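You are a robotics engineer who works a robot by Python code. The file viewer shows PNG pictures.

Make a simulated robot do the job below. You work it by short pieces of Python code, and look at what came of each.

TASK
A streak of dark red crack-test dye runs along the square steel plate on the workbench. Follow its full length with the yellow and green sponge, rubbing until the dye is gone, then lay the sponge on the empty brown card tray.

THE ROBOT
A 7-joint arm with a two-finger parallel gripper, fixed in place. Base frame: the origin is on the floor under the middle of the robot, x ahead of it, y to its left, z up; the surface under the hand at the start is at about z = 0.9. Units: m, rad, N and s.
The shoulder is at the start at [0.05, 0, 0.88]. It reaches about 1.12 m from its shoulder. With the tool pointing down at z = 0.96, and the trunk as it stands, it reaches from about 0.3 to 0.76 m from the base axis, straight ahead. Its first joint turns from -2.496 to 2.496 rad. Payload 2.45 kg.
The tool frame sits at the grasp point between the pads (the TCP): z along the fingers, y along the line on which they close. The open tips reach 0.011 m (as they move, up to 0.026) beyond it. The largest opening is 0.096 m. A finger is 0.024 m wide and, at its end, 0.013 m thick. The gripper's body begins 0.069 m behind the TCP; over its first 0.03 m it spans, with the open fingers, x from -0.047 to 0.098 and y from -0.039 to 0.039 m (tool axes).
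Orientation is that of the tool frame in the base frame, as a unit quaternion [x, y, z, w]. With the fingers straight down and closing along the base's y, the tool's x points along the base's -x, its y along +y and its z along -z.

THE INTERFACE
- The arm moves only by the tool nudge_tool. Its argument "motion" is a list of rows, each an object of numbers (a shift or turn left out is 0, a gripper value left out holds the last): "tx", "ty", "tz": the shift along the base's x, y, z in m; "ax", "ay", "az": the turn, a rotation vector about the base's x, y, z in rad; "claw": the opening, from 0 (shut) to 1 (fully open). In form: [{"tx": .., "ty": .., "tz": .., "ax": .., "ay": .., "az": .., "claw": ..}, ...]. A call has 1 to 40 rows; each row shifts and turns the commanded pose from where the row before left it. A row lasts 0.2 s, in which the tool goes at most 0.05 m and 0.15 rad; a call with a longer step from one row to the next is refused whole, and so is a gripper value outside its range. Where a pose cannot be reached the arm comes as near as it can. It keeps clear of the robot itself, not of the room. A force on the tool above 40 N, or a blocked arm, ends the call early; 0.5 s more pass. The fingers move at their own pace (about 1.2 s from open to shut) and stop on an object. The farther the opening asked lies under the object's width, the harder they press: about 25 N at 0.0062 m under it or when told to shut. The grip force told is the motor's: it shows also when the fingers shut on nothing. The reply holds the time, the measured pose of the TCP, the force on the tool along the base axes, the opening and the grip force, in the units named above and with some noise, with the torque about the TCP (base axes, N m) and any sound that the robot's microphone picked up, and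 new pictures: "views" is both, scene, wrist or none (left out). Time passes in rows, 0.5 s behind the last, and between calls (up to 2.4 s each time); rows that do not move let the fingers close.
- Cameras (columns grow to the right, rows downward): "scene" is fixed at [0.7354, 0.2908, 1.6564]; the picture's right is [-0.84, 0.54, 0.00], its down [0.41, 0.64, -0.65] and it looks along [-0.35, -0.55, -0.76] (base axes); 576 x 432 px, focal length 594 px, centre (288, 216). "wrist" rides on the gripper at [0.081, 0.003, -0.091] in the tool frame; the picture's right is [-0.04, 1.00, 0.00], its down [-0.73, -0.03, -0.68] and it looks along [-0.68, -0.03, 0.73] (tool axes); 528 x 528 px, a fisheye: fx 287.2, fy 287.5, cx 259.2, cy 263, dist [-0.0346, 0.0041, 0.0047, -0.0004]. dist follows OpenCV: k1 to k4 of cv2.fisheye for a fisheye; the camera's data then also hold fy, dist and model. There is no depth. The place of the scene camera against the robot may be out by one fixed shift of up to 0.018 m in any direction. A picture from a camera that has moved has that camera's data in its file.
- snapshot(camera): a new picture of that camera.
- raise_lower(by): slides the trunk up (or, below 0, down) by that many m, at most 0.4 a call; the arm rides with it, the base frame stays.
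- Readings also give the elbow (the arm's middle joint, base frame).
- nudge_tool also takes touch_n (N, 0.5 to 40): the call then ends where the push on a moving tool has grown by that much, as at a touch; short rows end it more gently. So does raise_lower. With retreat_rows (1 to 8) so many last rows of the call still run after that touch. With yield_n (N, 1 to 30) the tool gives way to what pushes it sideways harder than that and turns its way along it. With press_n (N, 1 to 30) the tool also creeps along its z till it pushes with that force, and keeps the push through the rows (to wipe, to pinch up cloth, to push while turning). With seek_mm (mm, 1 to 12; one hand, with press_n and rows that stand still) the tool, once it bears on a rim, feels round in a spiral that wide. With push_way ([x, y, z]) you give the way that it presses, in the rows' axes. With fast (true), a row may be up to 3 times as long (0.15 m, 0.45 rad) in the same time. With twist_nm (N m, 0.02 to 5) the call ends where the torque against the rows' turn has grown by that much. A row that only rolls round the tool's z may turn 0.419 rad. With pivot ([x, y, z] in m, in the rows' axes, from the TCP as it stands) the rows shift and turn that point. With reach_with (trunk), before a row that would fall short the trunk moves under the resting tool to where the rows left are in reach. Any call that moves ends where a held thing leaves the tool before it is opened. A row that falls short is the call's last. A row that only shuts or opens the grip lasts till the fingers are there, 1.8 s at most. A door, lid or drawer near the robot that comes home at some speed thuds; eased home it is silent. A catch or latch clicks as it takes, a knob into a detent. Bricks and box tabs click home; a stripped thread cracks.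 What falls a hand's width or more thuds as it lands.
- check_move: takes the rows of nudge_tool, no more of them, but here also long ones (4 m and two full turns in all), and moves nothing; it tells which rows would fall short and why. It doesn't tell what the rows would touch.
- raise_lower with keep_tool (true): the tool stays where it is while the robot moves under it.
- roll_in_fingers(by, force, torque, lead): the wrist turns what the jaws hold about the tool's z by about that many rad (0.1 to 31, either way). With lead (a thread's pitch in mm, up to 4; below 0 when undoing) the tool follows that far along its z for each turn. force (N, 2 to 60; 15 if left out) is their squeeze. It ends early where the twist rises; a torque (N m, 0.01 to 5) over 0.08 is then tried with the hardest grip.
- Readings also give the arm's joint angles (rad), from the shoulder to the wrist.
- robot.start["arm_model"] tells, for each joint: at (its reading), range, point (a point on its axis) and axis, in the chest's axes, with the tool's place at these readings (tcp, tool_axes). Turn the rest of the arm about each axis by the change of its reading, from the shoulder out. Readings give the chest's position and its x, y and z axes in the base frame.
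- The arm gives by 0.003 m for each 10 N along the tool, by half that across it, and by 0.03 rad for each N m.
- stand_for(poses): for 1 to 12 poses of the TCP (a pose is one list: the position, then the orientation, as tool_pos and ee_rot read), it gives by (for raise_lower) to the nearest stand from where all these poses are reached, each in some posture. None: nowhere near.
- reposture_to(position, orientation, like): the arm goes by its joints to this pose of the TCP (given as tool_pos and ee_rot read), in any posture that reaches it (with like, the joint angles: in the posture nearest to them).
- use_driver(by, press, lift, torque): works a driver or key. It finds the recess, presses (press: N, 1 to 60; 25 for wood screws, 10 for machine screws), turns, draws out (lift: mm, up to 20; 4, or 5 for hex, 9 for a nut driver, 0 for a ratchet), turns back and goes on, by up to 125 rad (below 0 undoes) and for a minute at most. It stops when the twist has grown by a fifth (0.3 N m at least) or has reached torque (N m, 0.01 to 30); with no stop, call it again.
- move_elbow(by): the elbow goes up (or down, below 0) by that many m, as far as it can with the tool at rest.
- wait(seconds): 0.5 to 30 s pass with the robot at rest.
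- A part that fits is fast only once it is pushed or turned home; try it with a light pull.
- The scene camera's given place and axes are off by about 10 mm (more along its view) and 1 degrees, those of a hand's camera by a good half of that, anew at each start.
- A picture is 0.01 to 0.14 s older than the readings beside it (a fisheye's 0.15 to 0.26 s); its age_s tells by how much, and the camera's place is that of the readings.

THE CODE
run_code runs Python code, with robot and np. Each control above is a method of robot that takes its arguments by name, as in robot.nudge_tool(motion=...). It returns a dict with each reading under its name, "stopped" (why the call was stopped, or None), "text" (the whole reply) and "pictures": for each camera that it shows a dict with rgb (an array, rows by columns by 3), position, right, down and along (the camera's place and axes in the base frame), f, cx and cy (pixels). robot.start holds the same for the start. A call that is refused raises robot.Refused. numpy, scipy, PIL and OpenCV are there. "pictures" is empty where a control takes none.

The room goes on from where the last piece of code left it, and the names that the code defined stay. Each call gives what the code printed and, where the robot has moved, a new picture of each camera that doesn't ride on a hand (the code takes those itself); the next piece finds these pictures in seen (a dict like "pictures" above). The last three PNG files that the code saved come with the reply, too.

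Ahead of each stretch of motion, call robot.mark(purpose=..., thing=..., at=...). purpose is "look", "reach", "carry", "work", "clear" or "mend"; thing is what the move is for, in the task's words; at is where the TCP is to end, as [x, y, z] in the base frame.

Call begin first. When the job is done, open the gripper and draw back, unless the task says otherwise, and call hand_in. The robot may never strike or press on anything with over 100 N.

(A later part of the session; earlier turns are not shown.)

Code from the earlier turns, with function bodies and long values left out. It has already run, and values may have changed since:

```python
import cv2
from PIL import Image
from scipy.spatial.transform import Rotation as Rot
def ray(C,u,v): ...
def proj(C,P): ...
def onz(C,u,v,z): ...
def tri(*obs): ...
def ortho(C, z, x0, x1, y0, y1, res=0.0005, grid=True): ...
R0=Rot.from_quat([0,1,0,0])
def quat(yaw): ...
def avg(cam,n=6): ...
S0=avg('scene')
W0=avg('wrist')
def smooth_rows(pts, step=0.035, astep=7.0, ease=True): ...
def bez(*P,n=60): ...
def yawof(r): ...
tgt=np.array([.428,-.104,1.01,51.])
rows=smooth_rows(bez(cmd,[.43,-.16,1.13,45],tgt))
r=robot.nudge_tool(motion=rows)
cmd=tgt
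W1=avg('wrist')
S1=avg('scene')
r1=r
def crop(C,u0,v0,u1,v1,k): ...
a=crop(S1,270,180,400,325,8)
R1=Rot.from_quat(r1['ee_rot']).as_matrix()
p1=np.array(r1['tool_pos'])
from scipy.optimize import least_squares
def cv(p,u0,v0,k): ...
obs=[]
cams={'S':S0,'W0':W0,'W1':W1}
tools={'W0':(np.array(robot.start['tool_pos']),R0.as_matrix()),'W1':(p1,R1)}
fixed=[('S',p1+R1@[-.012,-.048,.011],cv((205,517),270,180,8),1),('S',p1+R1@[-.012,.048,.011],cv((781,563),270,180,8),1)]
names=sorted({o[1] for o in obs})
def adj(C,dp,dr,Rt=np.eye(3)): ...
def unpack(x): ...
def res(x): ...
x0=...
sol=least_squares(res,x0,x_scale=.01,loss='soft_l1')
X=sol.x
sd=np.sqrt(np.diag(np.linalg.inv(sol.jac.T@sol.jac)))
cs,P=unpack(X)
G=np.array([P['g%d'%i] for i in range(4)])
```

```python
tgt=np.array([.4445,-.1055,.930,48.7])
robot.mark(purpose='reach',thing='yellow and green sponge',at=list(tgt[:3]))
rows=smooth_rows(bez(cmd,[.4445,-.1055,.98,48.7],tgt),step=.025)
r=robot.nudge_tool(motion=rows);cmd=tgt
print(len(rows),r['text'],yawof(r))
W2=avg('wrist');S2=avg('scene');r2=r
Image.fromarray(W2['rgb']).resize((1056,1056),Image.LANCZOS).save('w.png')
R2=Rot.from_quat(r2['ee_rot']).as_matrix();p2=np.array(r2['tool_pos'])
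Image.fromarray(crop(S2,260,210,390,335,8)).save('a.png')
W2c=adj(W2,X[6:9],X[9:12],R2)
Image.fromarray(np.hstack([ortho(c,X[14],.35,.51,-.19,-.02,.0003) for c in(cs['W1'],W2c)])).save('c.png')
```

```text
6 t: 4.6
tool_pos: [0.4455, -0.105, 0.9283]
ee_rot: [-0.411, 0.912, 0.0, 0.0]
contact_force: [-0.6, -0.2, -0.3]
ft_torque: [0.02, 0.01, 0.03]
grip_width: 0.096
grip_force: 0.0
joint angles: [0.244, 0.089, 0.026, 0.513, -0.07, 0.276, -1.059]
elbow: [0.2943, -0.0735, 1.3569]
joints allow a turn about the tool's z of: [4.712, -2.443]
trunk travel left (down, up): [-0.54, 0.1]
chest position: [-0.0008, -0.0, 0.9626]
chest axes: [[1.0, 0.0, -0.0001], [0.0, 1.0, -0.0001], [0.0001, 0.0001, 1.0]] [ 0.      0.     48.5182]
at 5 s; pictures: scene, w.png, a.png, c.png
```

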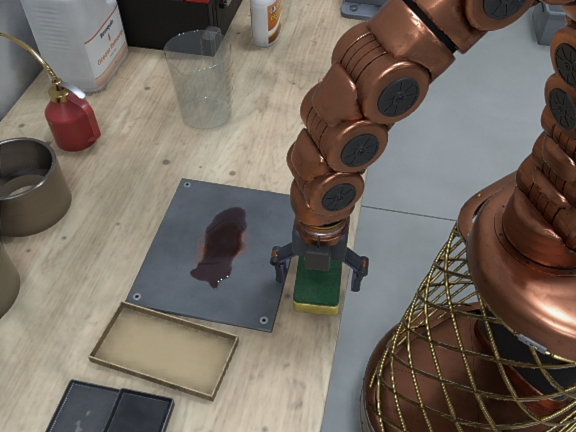

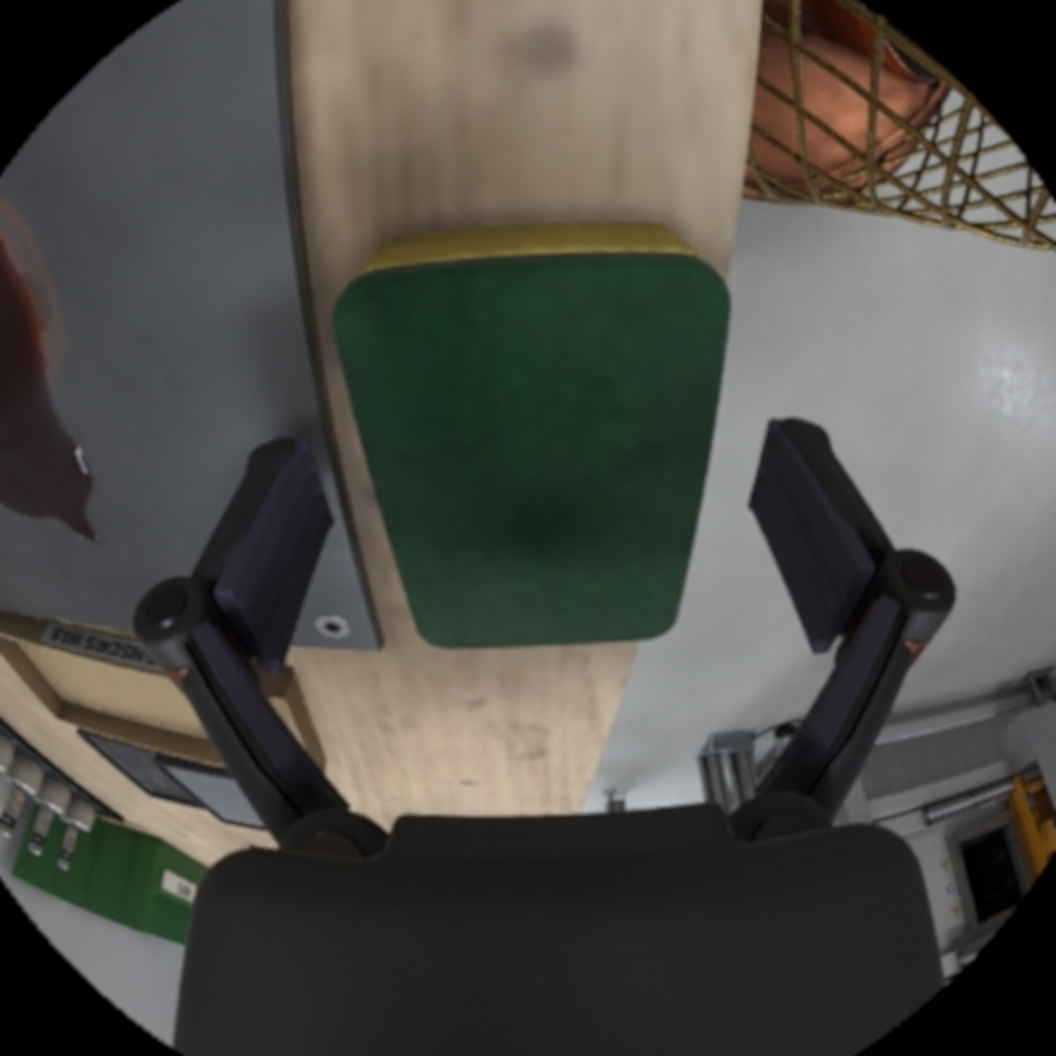

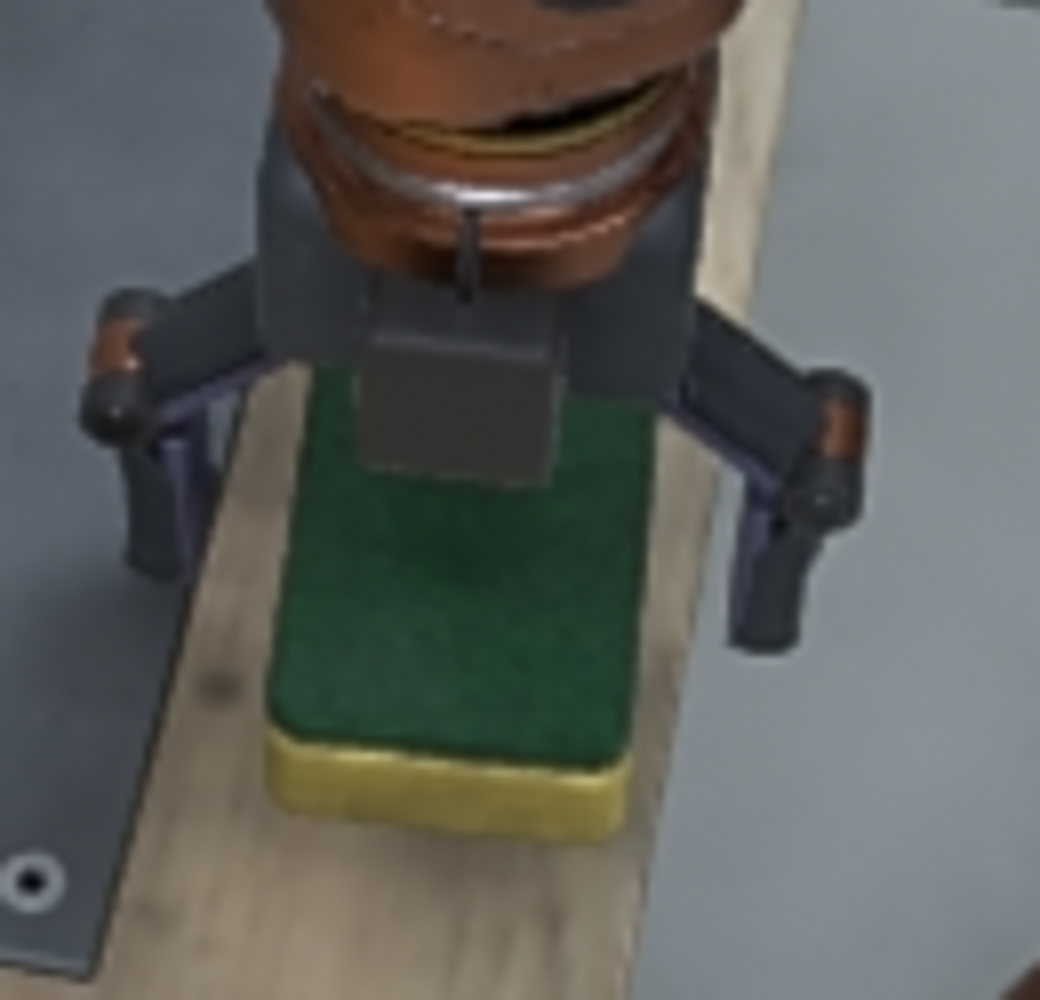

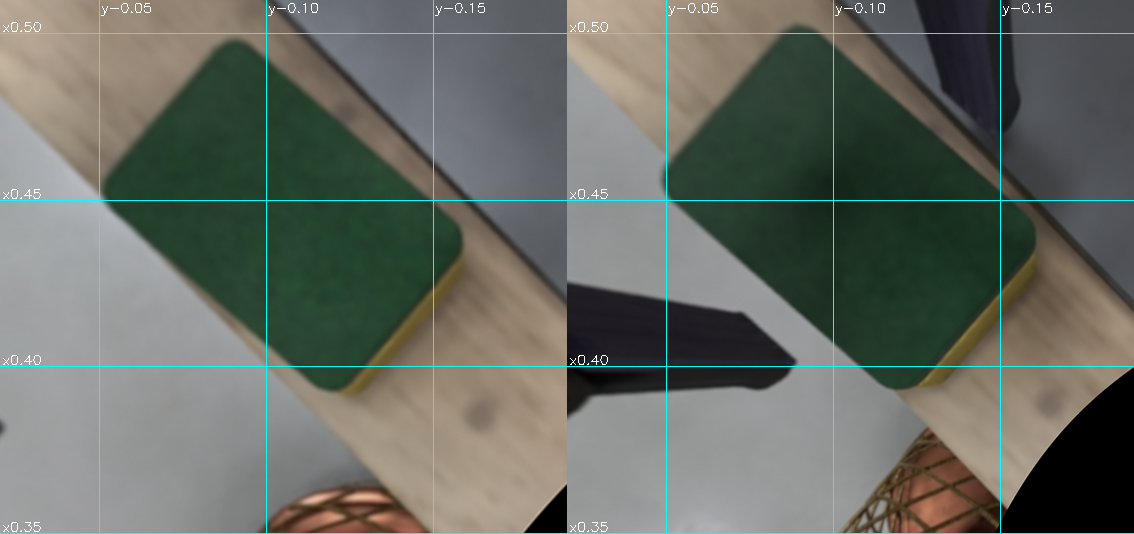

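```python
cams['W2']=W2;tools['W2']=(p2,R2)
obs=[o for o in obs if not(o[0]=='W1' and o[1][0]=='g')]
for c,C,ps in [('W1',cs['W1'],[(235,39),(463,243),(333,391),(103,191)]),('W2',W2c,[(799-567,24),(1035-567,242),(899-567,389),(661-567,181)])]:
    for i,(u,v) in enumerate(ps): obs.append((c,'g%d'%i,proj(C,[.51-v*.0003,-.02-u*.0003,X[14]])[0],.8))
for n,p in dict(sC=(332,627),k4=(547,48)).items(): obs.append(('W2',n,cv(p,0,0,2),.8))
for c,n,p in [('W2','k8',(467,783)),('W1','k8',(439,667))]: obs.append((c,n,cv(p,0,0,2),.8))
fixed+=[('S',p2+R2@[-.012,-.048,.011],cv((191,585),260,210,8),1),('S',p2+R2@[-.012,.048,.011],cv((728,649),260,210,8),1)]
P0=dict(P);P0['k8']=onz(cs['W1'],*cv((439,667),0,0,2),.9)
names=sorted({o[1] for o in obs})
x0=np.r_[X[:15],np.concatenate([P0[n][:2] for n in names]),np.zeros(18)]
def unpack(x):
    e=x[-18:].reshape(3,6)
    cs={c:(adj(C,x[:3],x[3:6]) if c=='S' else adj(C,x[6:9]+e[int(c[1]),:3],x[9:12]+e[int(c[1]),3:],tools[c][1])) for c,C in cams.items()}
    zs=dict(k=x[12],s=x[13],g=x[14])
    return cs,{n:np.r_[x[15+2*i:17+2*i],zs[n[0]]] for i,n in enumerate(names)}
def res2(x): return np.r_[res(x),(x[-18:].reshape(3,6)/[.0006,.0006,.0006,.002,.002,.002]).ravel()]
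sol=least_squares(res2,x0,x_scale=.01,loss='soft_l1');X=sol.x
sd=np.sqrt(np.diag(np.linalg.inv(sol.jac.T@sol.jac)))
print(X[:15],sd[:15]);cs,P=unpack(X)
for n in names:print(n,P[n])
print(res2(X).round(1))
G=np.array([P['g%d'%i] for i in range(4)]);print(G.mean(0))
for c in('W0','W1','W2'): print(tools[c][1].T@(cams[c]['position']-tools[c][0]))
Image.fromarray(np.hstack([ortho(cs[c],X[14],.35,.51,-.19,-.02,.0003) for c in('W1','S','W2')])).save('c.png')
```

```text
[ 0.0106 -0.0037 -0.026  -0.0084 -0.0042 -0.0039 -0.0087 -0.0043  0.0061
  0.0001  0.0011  0.0147  0.8974  0.9038  0.9275] [0.0047 0.0034 0.0061 0.0055 0.0053 0.0047 0.001  0.0009 0.0012 0.0029
 0.0046 0.0046 0.0012 0.0012 0.0011]
g0 [ 0.4973 -0.0912  0.9275]
g1 [ 0.4362 -0.1591  0.9275]
g2 [ 0.3932 -0.1201  0.9275]
g3 [ 0.4524 -0.0519  0.9275]
k1 [ 0.5177 -0.4721  0.8974]
k2 [ 0.4331 -0.3821  0.8974]
k3 [ 0.3837 -0.2237  0.8974]
k4 [ 0.386  -0.1651  0.8974]
k5 [ 0.4909 -0.1173  0.8974]
k6 [ 0.6447 -0.384   0.8974]
k7 [ 0.4724 -0.4268  0.8974]
k8 [0.6223 0.0297 0.8974]
sA [ 0.5133 -0.3957  0.9038]
sB [ 0.3799 -0.2603  0.9038]
sC [ 0.5429 -0.0987  0.9038]
sD [ 0.676  -0.2334  0.9038]
[-0.1 -0.1  0.4 -0.1 -0.2  0.1  0.2  0.1 -0.2 -0.   0.5 -0.1 -0.3 -0.
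 -0.2  0.6 -0.   0.6  0.4 -0.2 -0.4 -0.1  0.1 -0.1  0.1 -0.2 -0.1  0.3
  0.2 -0.2 -0.   0.6 -0.2  0.2 -0.1 -0.3  0.2 -0.1  0.8  0.6 -0.8  0.
 -0.8 -0.3 -0.3  0.1  0.6 -0.7  0.2 -0.2 -0.4 -0.2  1.2 -0.3 -0.  -0.
  0.5 -0.4 -0.4  0.4  0.8 -1.   0.4 -0.3 -0.4  0.1 -0.2  0.9  0.  -1.
 -0.4  0.5  0.1  1.1  0.4 -1.  -0.3  0.7  0.2 -0.2 -0.1 -0.6  0.8  0.3
 -0.4 -0.1  0.3  0.3 -0.4 -0.2 -0.3  0.4 -0.8 -0.2  0.9  0.2 -1.6 -0.6
  0.5  0.8 -1.1  0.4  0.5 -0.2 -0.3 -0.4  0.9 -0.3 -2.2 -0.6 -0.3 -0.3
 -2.2 -1.1  1.5  0.   0.1  1.8 -0.4  0.5 -0.2 -0.6 -0.4  0.2  0.2 -0.8
 -0.4  0.5  0.1  2.   0.   0.1  1.1  0.1  0.3 -2.3]
[ 0.4448 -0.1056  0.9275]
[ 0.0828  0.004  -0.0907]
[ 0.0815  0.0053 -0.0912]
[ 0.0811  0.0034 -0.0911]
at 5 s; pictures: c.png
```

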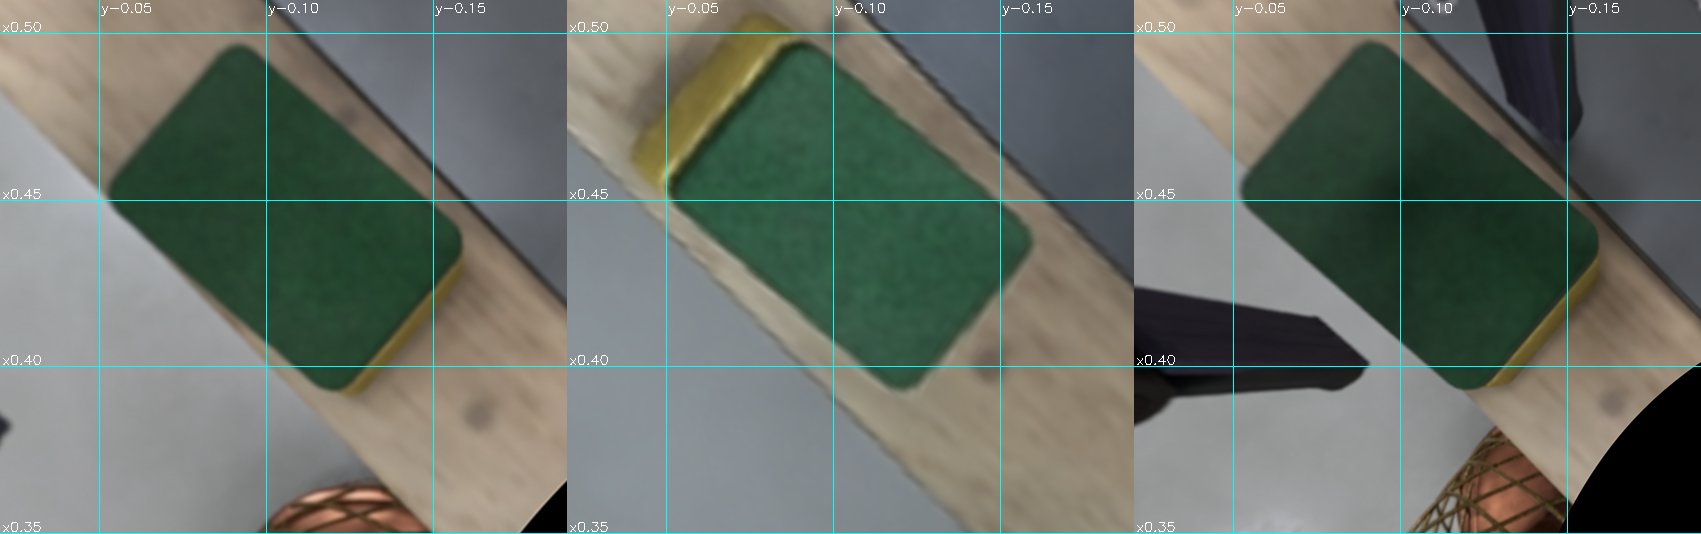

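```python
robot.mark(purpose='reach',thing='yellow and green sponge',at=[.4445,-.1055,.932])
r=robot.nudge_tool(motion=[dict(tz=.001,claw=.8),dict(tz=.001,claw=.55),dict(claw=.55),dict(claw=.55)]);cmd=cmd+[0,0,.002,0]
print(r['text'],yawof(r))
W3=avg('wrist');S3=avg('scene');r3=r
Image.fromarray(W3['rgb']).resize((1056,1056),Image.LANCZOS).save('w.png')
Image.fromarray(crop(S3,260,210,390,335,8)).save('a.png')
# plate-aligned map: u along the streak (up), v across (left)
TH=np.radians(45.5);U=np.array([np.cos(TH),np.sin(TH)]);V=np.array([-U[1],U[0]]);C0=np.array([.528,-.247])
def pmap(C,z=None,res=.0004,h=.19,grid=True):
    z=X[13] if z is None else z
    a=np.arange(h,-h,-res);A,B=np.meshgrid(a,a,indexing='ij')
    xy=C0+A.reshape(-1,1)*U+B.reshape(-1,1)*V
    uv=proj(C,np.c_[xy,np.full(len(xy),z)]).reshape(*A.shape,2).astype(np.float32)
    im=cv2.remap(C['rgb'],uv[...,0],uv[...,1],cv2.INTER_CUBIC)
    if grid:
        for t in np.arange(-.15,.151,.05):
            k=int((h-t)/res);cv2.line(im,(0,k),(len(a),k),(0,255,255),1);cv2.line(im,(k,0),(k,len(a)),(0,255,255),1)
            cv2.putText(im,'u%.2f'%t,(2,k-2),0,.45,(255,255,255),1);cv2.putText(im,'v%.2f'%t,(k+2,12),0,.45,(255,255,255),1)
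    return im
def Sc(C): return adj(C,X[:3],X[3:6])
Image.fromarray(pmap(Sc(S0))).save('o.png')
```

```text
t: 5.6
tool_pos: [0.4463, -0.1048, 0.934]
ee_rot: [-0.411, 0.912, 0.0, 0.002]
contact_force: [0.4, -0.7, 3.5]
mean force: [0.0, -0.26, 2.05]
ft_torque: [0.01, 0.0, 0.02]
grip_width: 0.0547
grip_force: 5.8
joint angles: [0.244, 0.086, 0.026, 0.511, -0.07, 0.279, -1.058]
elbow: [0.2965, -0.0707, 1.3586]
joints allow a turn about the tool's z of: [4.712, -2.443]
trunk travel left (down, up): [-0.54, 0.1]
chest position: [-0.001, -0.0, 0.9627]
chest axes: [[1.0, 0.0, 0.0001], [0.0, 1.0, -0.0001], [-0.0001, 0.0001, 1.0]] [-0.0941 -0.2089 48.5183]
at 6 s; pictures: scene, w.png, a.png, o.png
```

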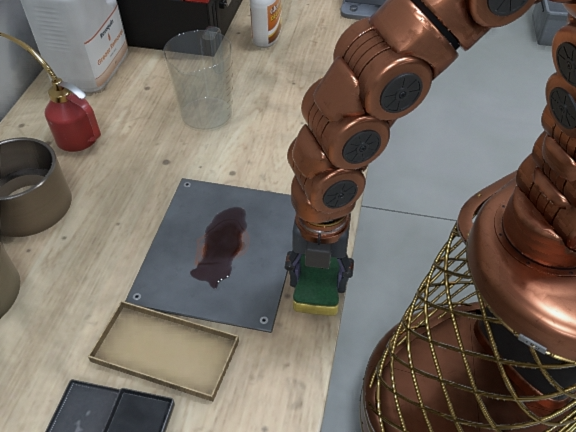

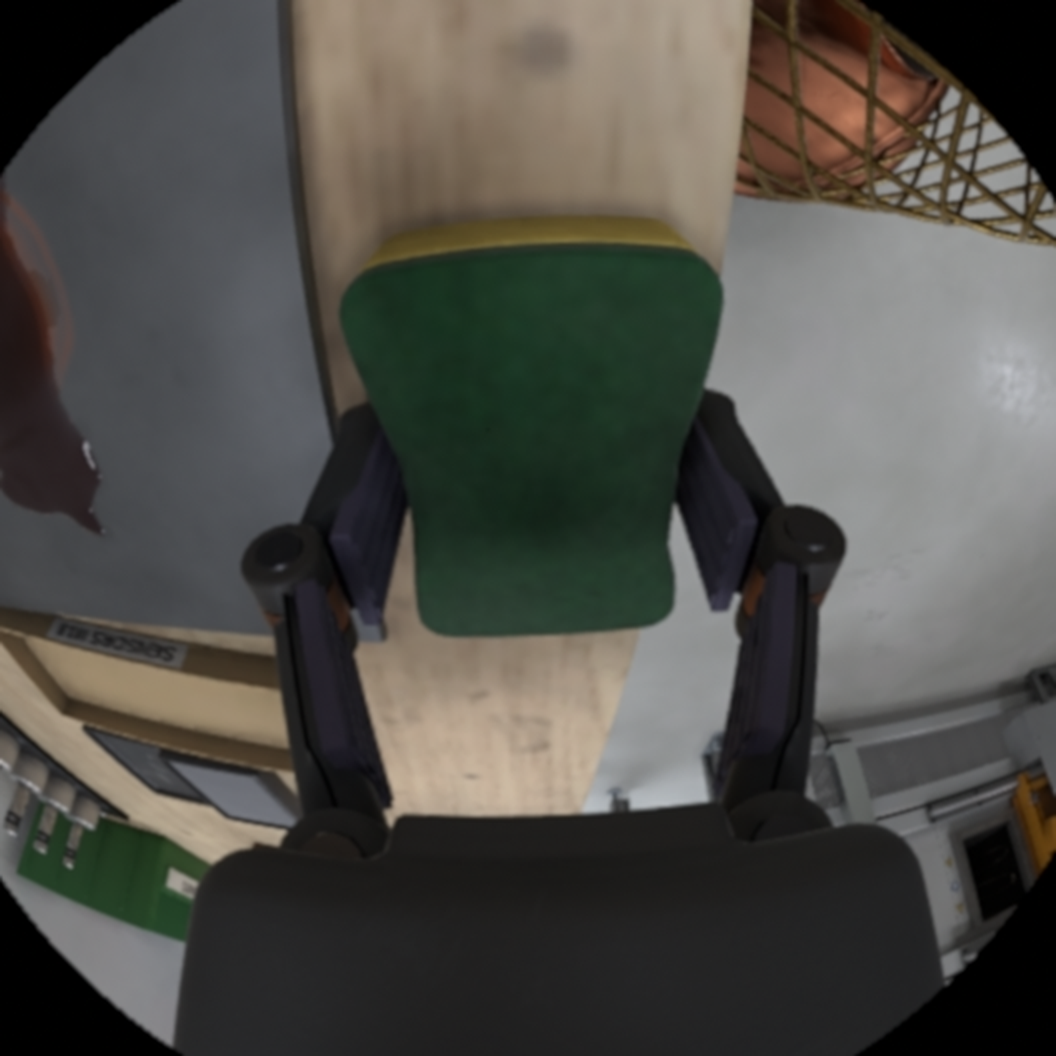

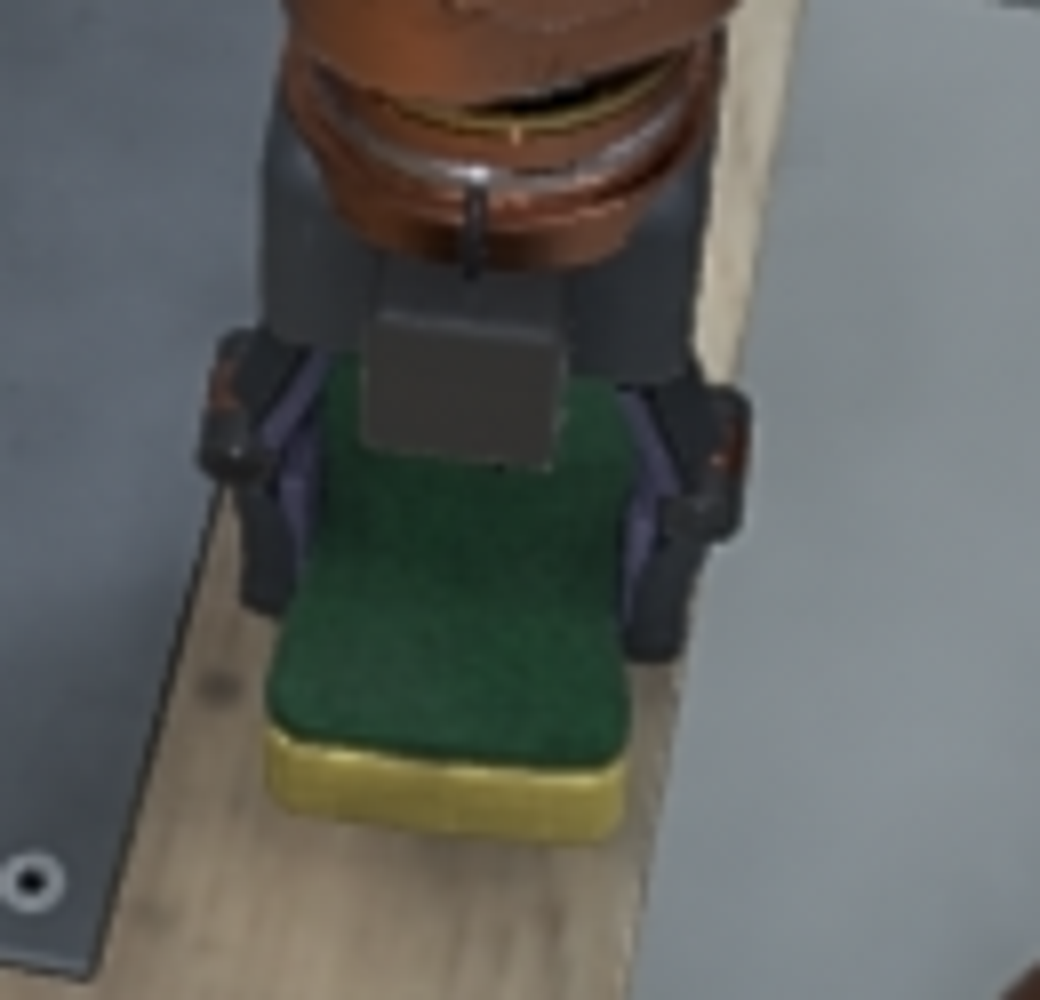

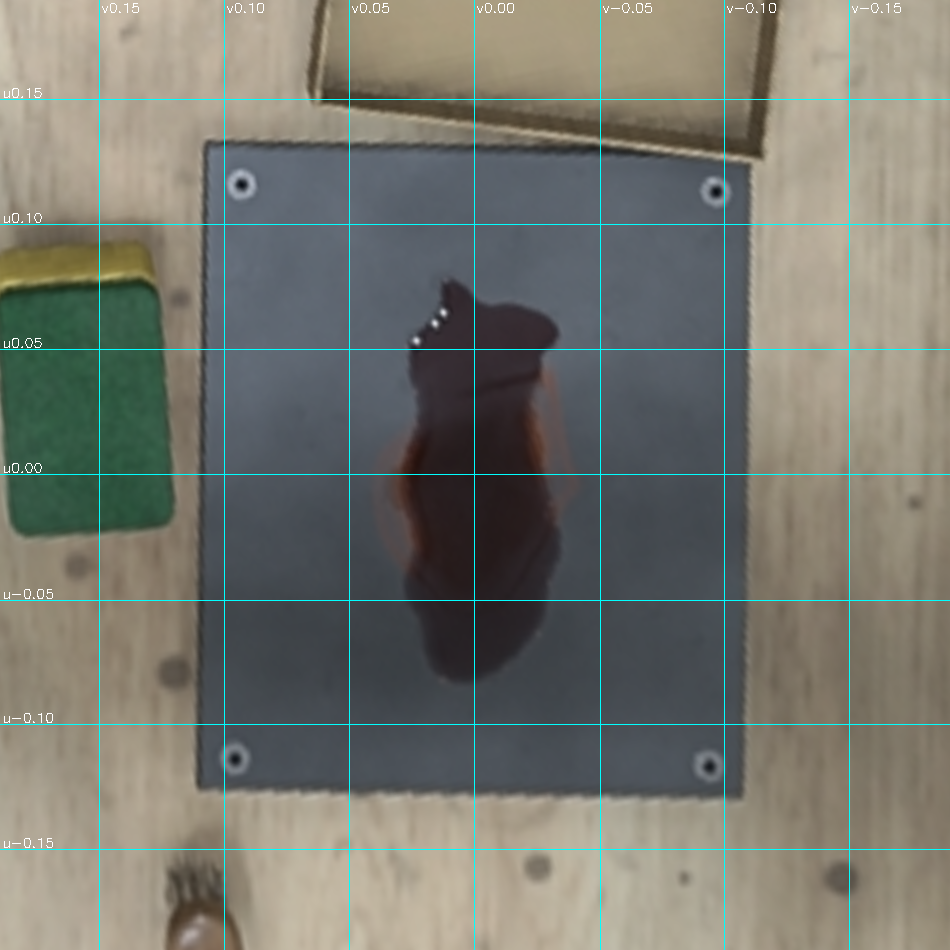

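```python
r=robot.nudge_tool(motion=[dict(claw=.36)])
print(r['text'],yawof(r))
W3=avg('wrist');S3=avg('scene');r3=r
Image.fromarray(W3['rgb']).resize((1056,1056),Image.LANCZOS).save('w.png')
Image.fromarray(crop(S3,260,210,390,335,8)).save('a.png')
```

```text
t: 7.5
tool_pos: [0.4469, -0.105, 0.9346]
ee_rot: [-0.411, 0.912, 0.0, 0.002]
contact_force: [-0.3, 0.6, 4.7]
mean force: [-0.07, 0.07, 5.37]
ft_torque: [0.01, 0.04, -0.02]
grip_width: 0.0365
grip_force: 10.8
joint angles: [0.244, 0.086, 0.03, 0.511, -0.072, 0.281, -1.059]
elbow: [0.2947, -0.0731, 1.358]
joints allow a turn about the tool's z of: [4.712, -2.443]
trunk travel left (down, up): [-0.54, 0.1]
chest position: [-0.0011, -0.0, 0.9626]
chest axes: [[1.0, 0.0, 0.0002], [0.0, 1.0, -0.0001], [-0.0002, 0.0001, 1.0]] [-0.0941 -0.2089 48.5183]
at 8 s; pictures: scene, w.png, a.png
```

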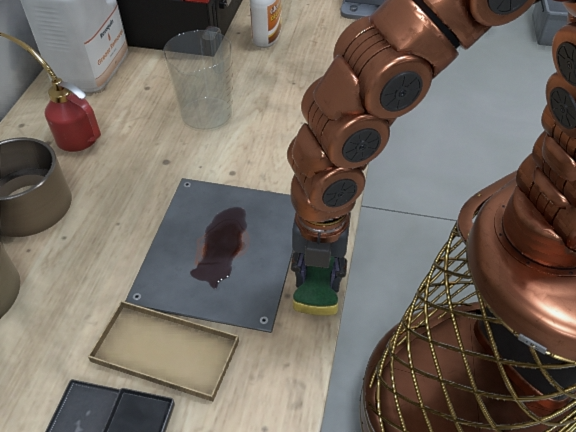

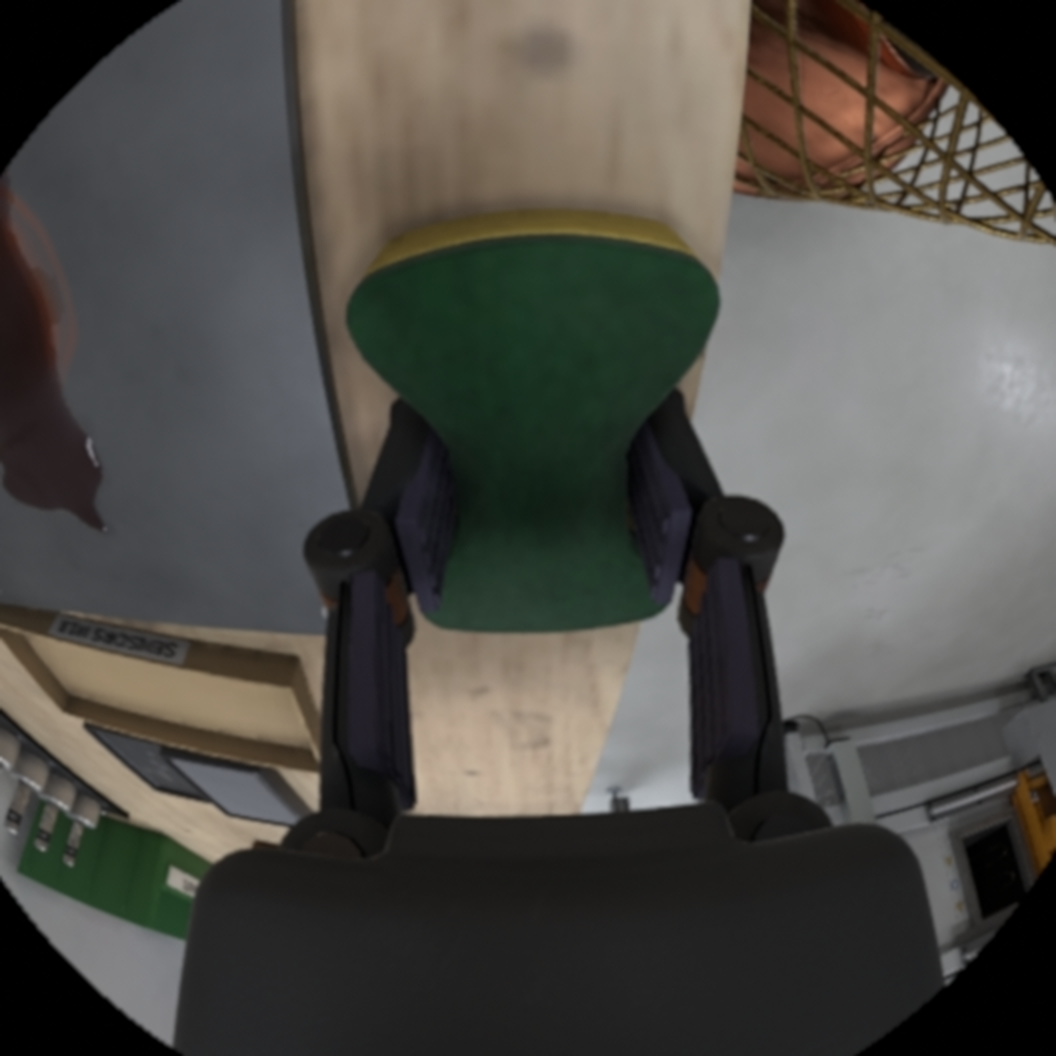

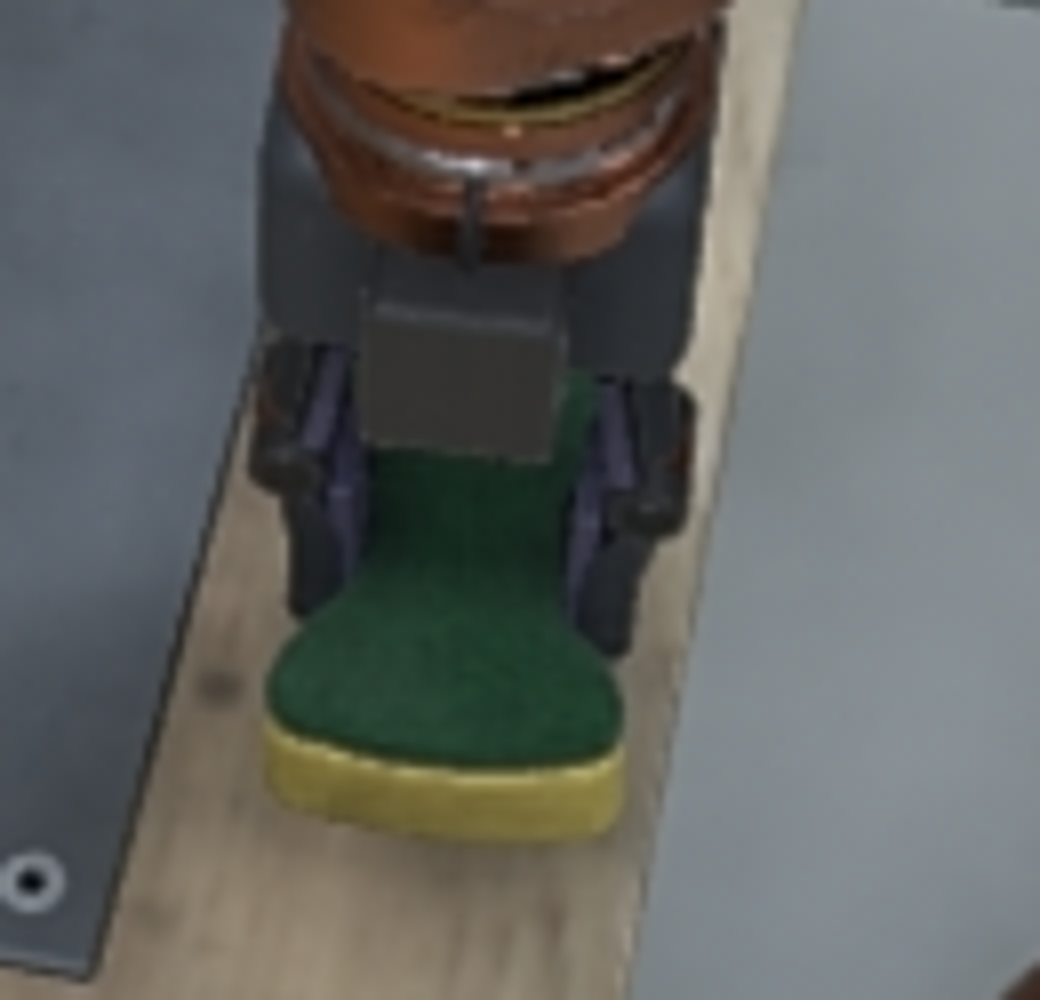

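```python
def uvw(u,v,z,yaw=-44.5): return np.r_[C0+u*U+v*V,z,yaw]
def touv(r): p=np.array(r['tool_pos']);return np.array([(p[:2]-C0)@U,(p[:2]-C0)@V,p[2]])
tgt=uvw(.078,-.001,.947)
robot.mark(purpose='carry',thing='yellow and green sponge',at=list(tgt[:3]))
rows=smooth_rows(bez(cmd,cmd+[0,0,.075,0],tgt+[0,0,.06,0],tgt),step=.025,astep=8)
print(robot.check_move(motion=rows)['text'])
r=robot.nudge_tool(motion=rows);cmd=tgt
print(len(rows),r['text'],yawof(r),touv(r))
W4=avg('wrist');S4=avg('scene')
Image.fromarray(W4['rgb']).resize((1056,1056),Image.LANCZOS).save('w.png')
Image.fromarray(crop(S4,110,160,320,350,5)).save('a.png')
```

```text
every row is in reach
15 t: 10.8
tool_pos: [0.5842, -0.1893, 0.9459]
ee_rot: [0.381, 0.925, -0.001, -0.002]
contact_force: [-0.8, 0.3, 0.7]
ft_torque: [0.01, 0.01, 0.02]
grip_width: 0.0372
grip_force: 9.3
joint angles: [0.552, 0.215, -0.18, 0.309, 0.297, 0.417, 0.353]
elbow: [0.3987, -0.1062, 1.3125]
joints allow a turn about the tool's z of: [2.618, -3.491]
trunk travel left (down, up): [-0.54, 0.1]
chest position: [-0.0007, -0.0001, 0.9626]
chest axes: [[1.0, 0.0, -0.0002], [0.0, 1.0, 0.0], [0.0002, 0.0, 1.0]] [ -0.1932   0.1682 -44.773 ] [0.0805 0.0004 0.9459]
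at 11 s; pictures: scene, w.png, a.png
```

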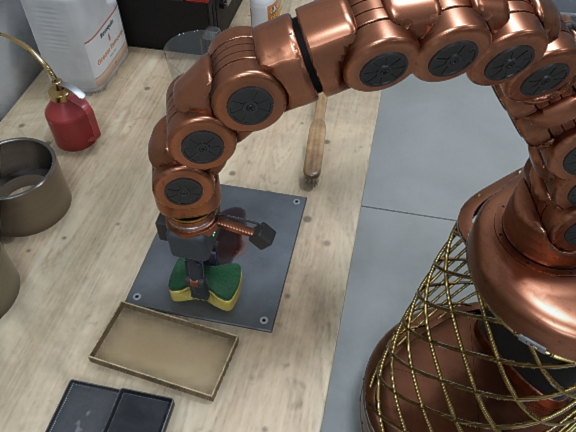

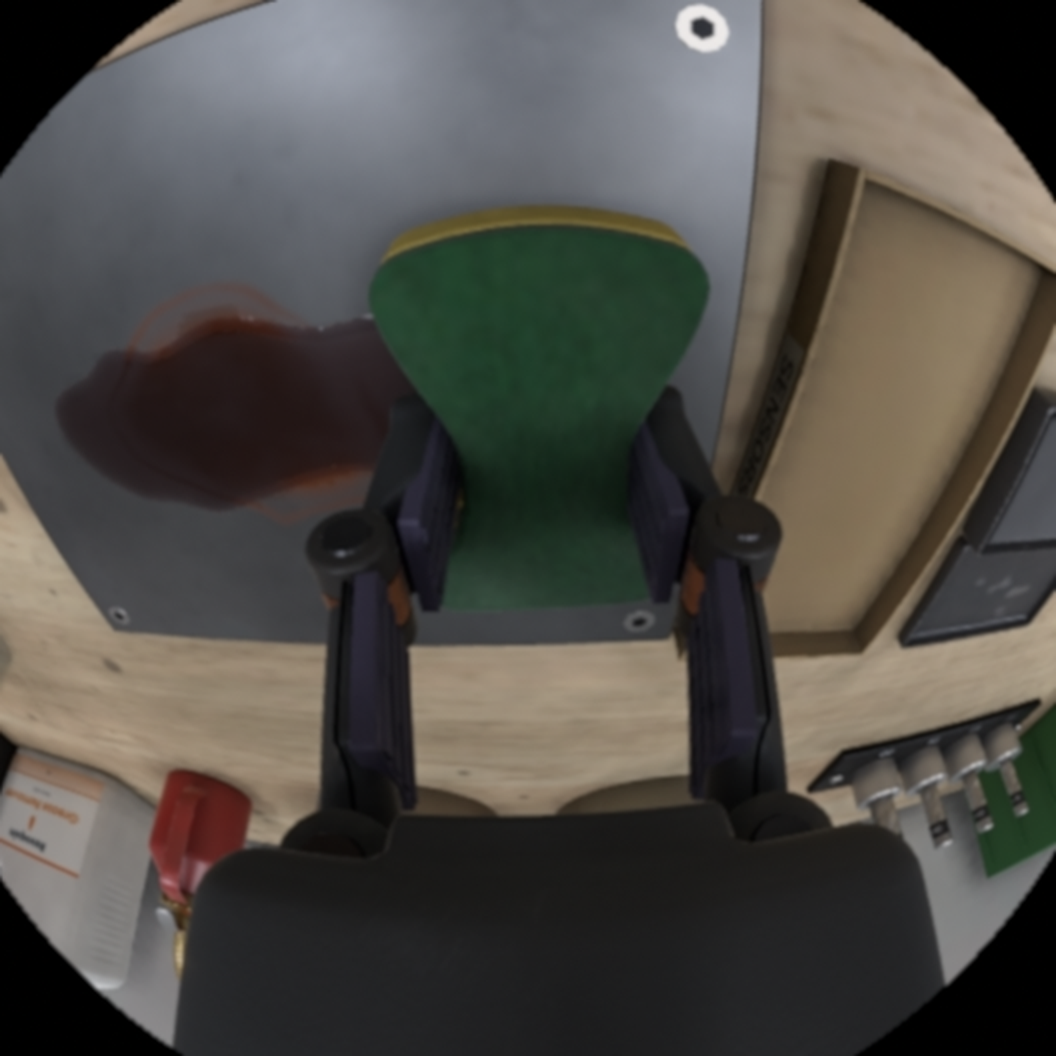

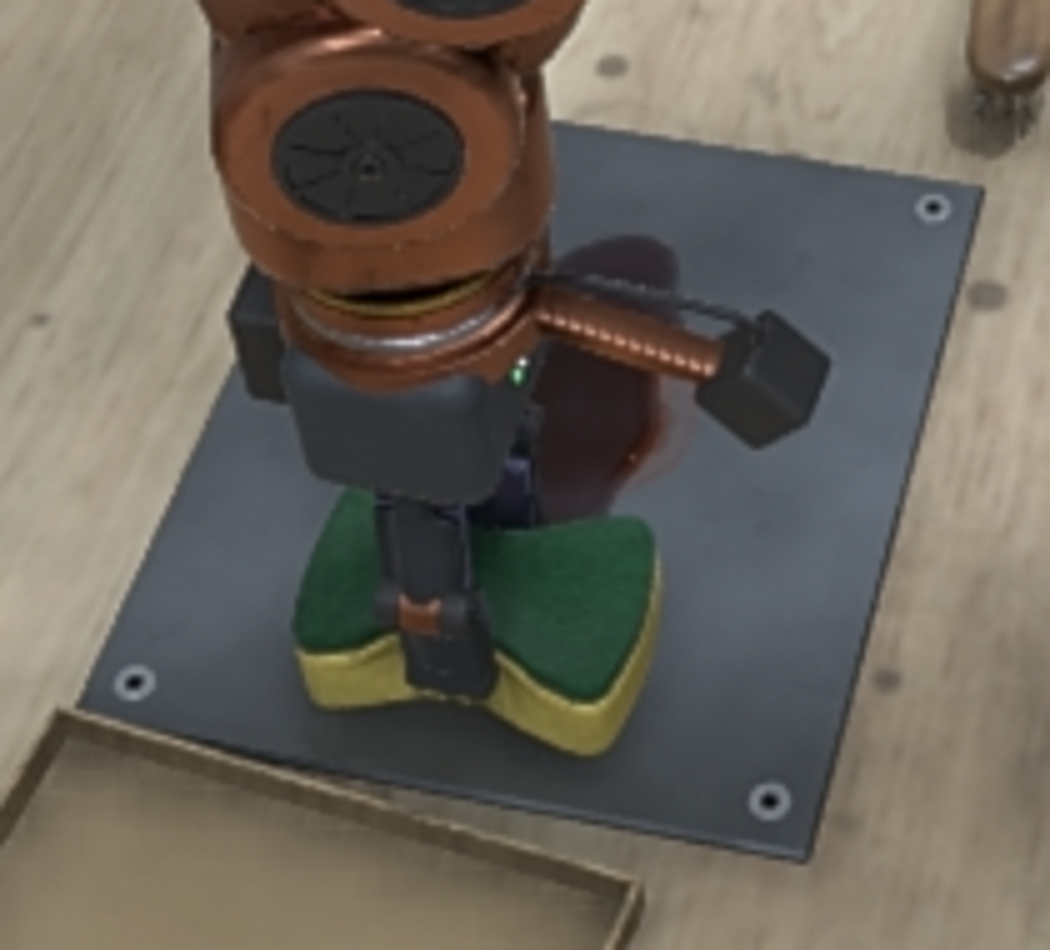

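```python
def look(tag=None):
    Wn=avg('wrist',4);Sn=avg('scene',4)
    Image.fromarray(Wn['rgb']).resize((1056,1056),Image.LANCZOS).save('w.png')
    Image.fromarray(crop(Sn,110,150,320,350,5)).save('a.png')
    return Wn,Sn
def stroke(du,dv,n):
    t=(1-np.cos(np.linspace(0,np.pi,n+1)))/2;t=.6*t+.4*np.linspace(0,1,n+1)
    d=du*U+dv*V
    return [dict(tx=float(d[0]*k),ty=float(d[1]*k)) for k in np.diff(t)]
robot.mark(purpose='work',thing='streak of dye on the steel plate',at=list(uvw(-.082,-.001,.939)[:3]))
rows=[dict(tz=-.002),dict(tz=-.001),dict(tz=0),dict(tz=0)]+stroke(-.160,0,14)
r=robot.nudge_tool(motion=rows,press_n=6)
print(r['text'],yawof(r),touv(r));W5,S5=look()
```

```text
t: 14.8
tool_pos: [0.4733, -0.3038, 0.9399]
ee_rot: [0.378, 0.926, 0.0, 0.002]
contact_force: [1.9, 2.1, 5.1]
ft_torque: [0.06, -0.09, 0.0]
grip_width: 0.0372
grip_force: 10.0
joint angles: [0.698, 0.176, -0.075, 0.382, 0.15, 0.36, 0.084]
elbow: [0.3287, -0.1869, 1.331]
joints allow a turn about the tool's z of: [3.142, -3.491]
trunk travel left (down, up): [-0.54, 0.1]
chest position: [-0.0009, -0.0, 0.9626]
chest axes: [[1.0, 0.0, 0.0], [0.0, 1.0, -0.0002], [0.0, 0.0002, 1.0]] [  0.0866  -0.2121 -44.4114] [-0.0789 -0.0008  0.9399]
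at 15 s; pictures: scene, w.png, a.png
```

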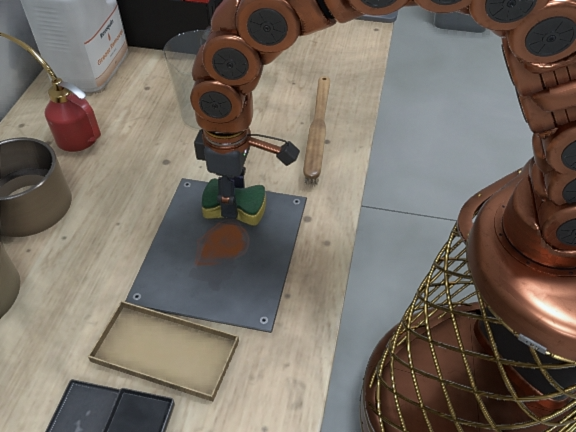

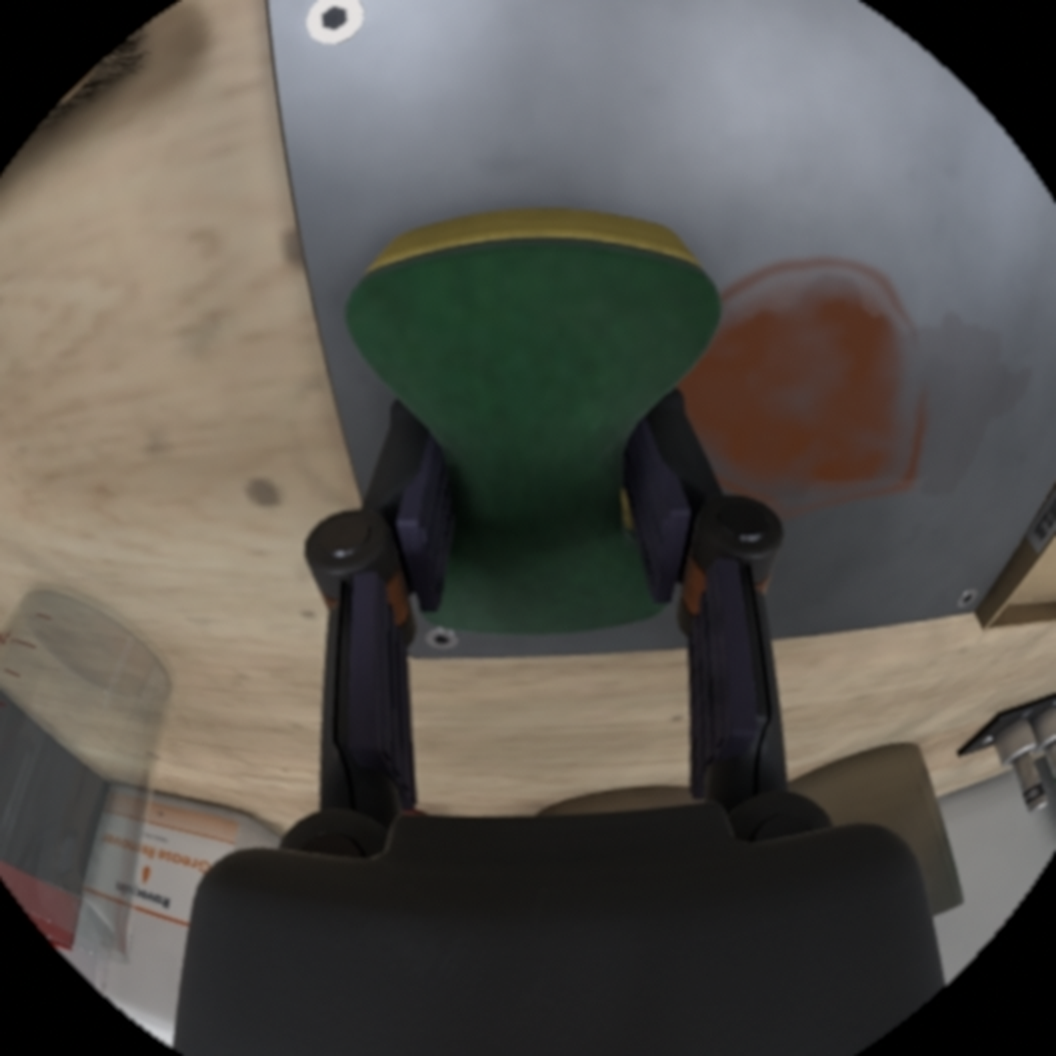

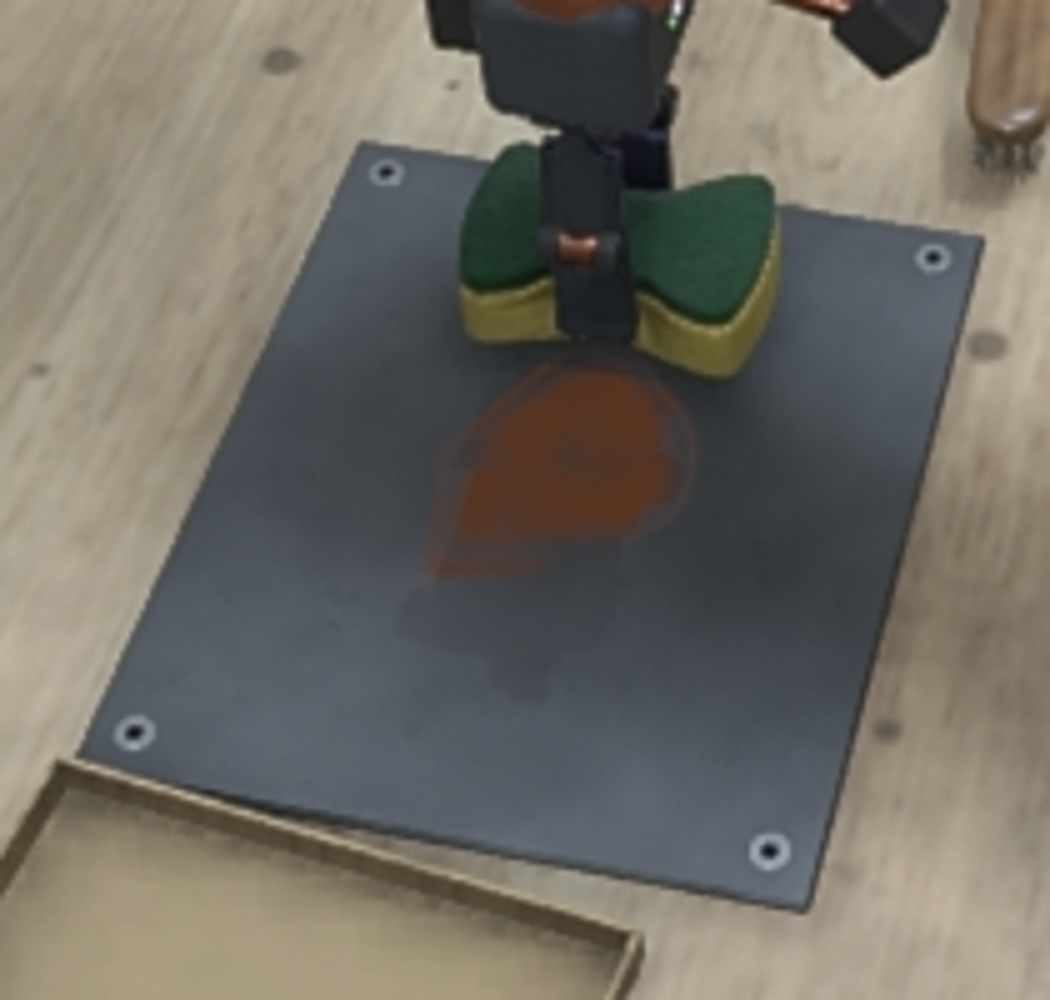

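```python
robot.mark(purpose='work',thing='streak of dye on the steel plate',at=list(uvw(-.082,-.001,.938)[:3]))
rows=stroke(.16,0,10)+stroke(-.16,0,10)+stroke(.16,0,10)+stroke(-.16,0,10)
r=robot.nudge_tool(motion=rows,press_n=8)
print(r['text'],yawof(r),touv(r));W6,S6=look()
Image.fromarray(np.hstack([pmap(Sc(s),h=.14) for s in(S5,S6)])).save('o.png')
```

```text
t: 23.3
tool_pos: [0.4745, -0.3028, 0.9376]
ee_rot: [0.379, 0.925, 0.002, 0.001]
contact_force: [1.5, 2.0, 7.6]
ft_torque: [0.1, -0.13, 0.0]
grip_width: 0.0368
grip_force: 10.7
joint angles: [0.677, 0.178, -0.054, 0.384, 0.112, 0.356, 0.103]
elbow: [0.3277, -0.1893, 1.3328]
joints allow a turn about the tool's z of: [3.142, -3.491]
trunk travel left (down, up): [-0.54, 0.1]
chest position: [-0.0009, 0.0001, 0.9626]
chest axes: [[1.0, 0.0, 0.0001], [0.0, 1.0, -0.0002], [-0.0001, 0.0002, 1.0]] [  0.2556  -0.0192 -44.5608] [-0.0773 -0.001   0.9376]
at 23 s; pictures: scene, w.png, a.png, o.png
```

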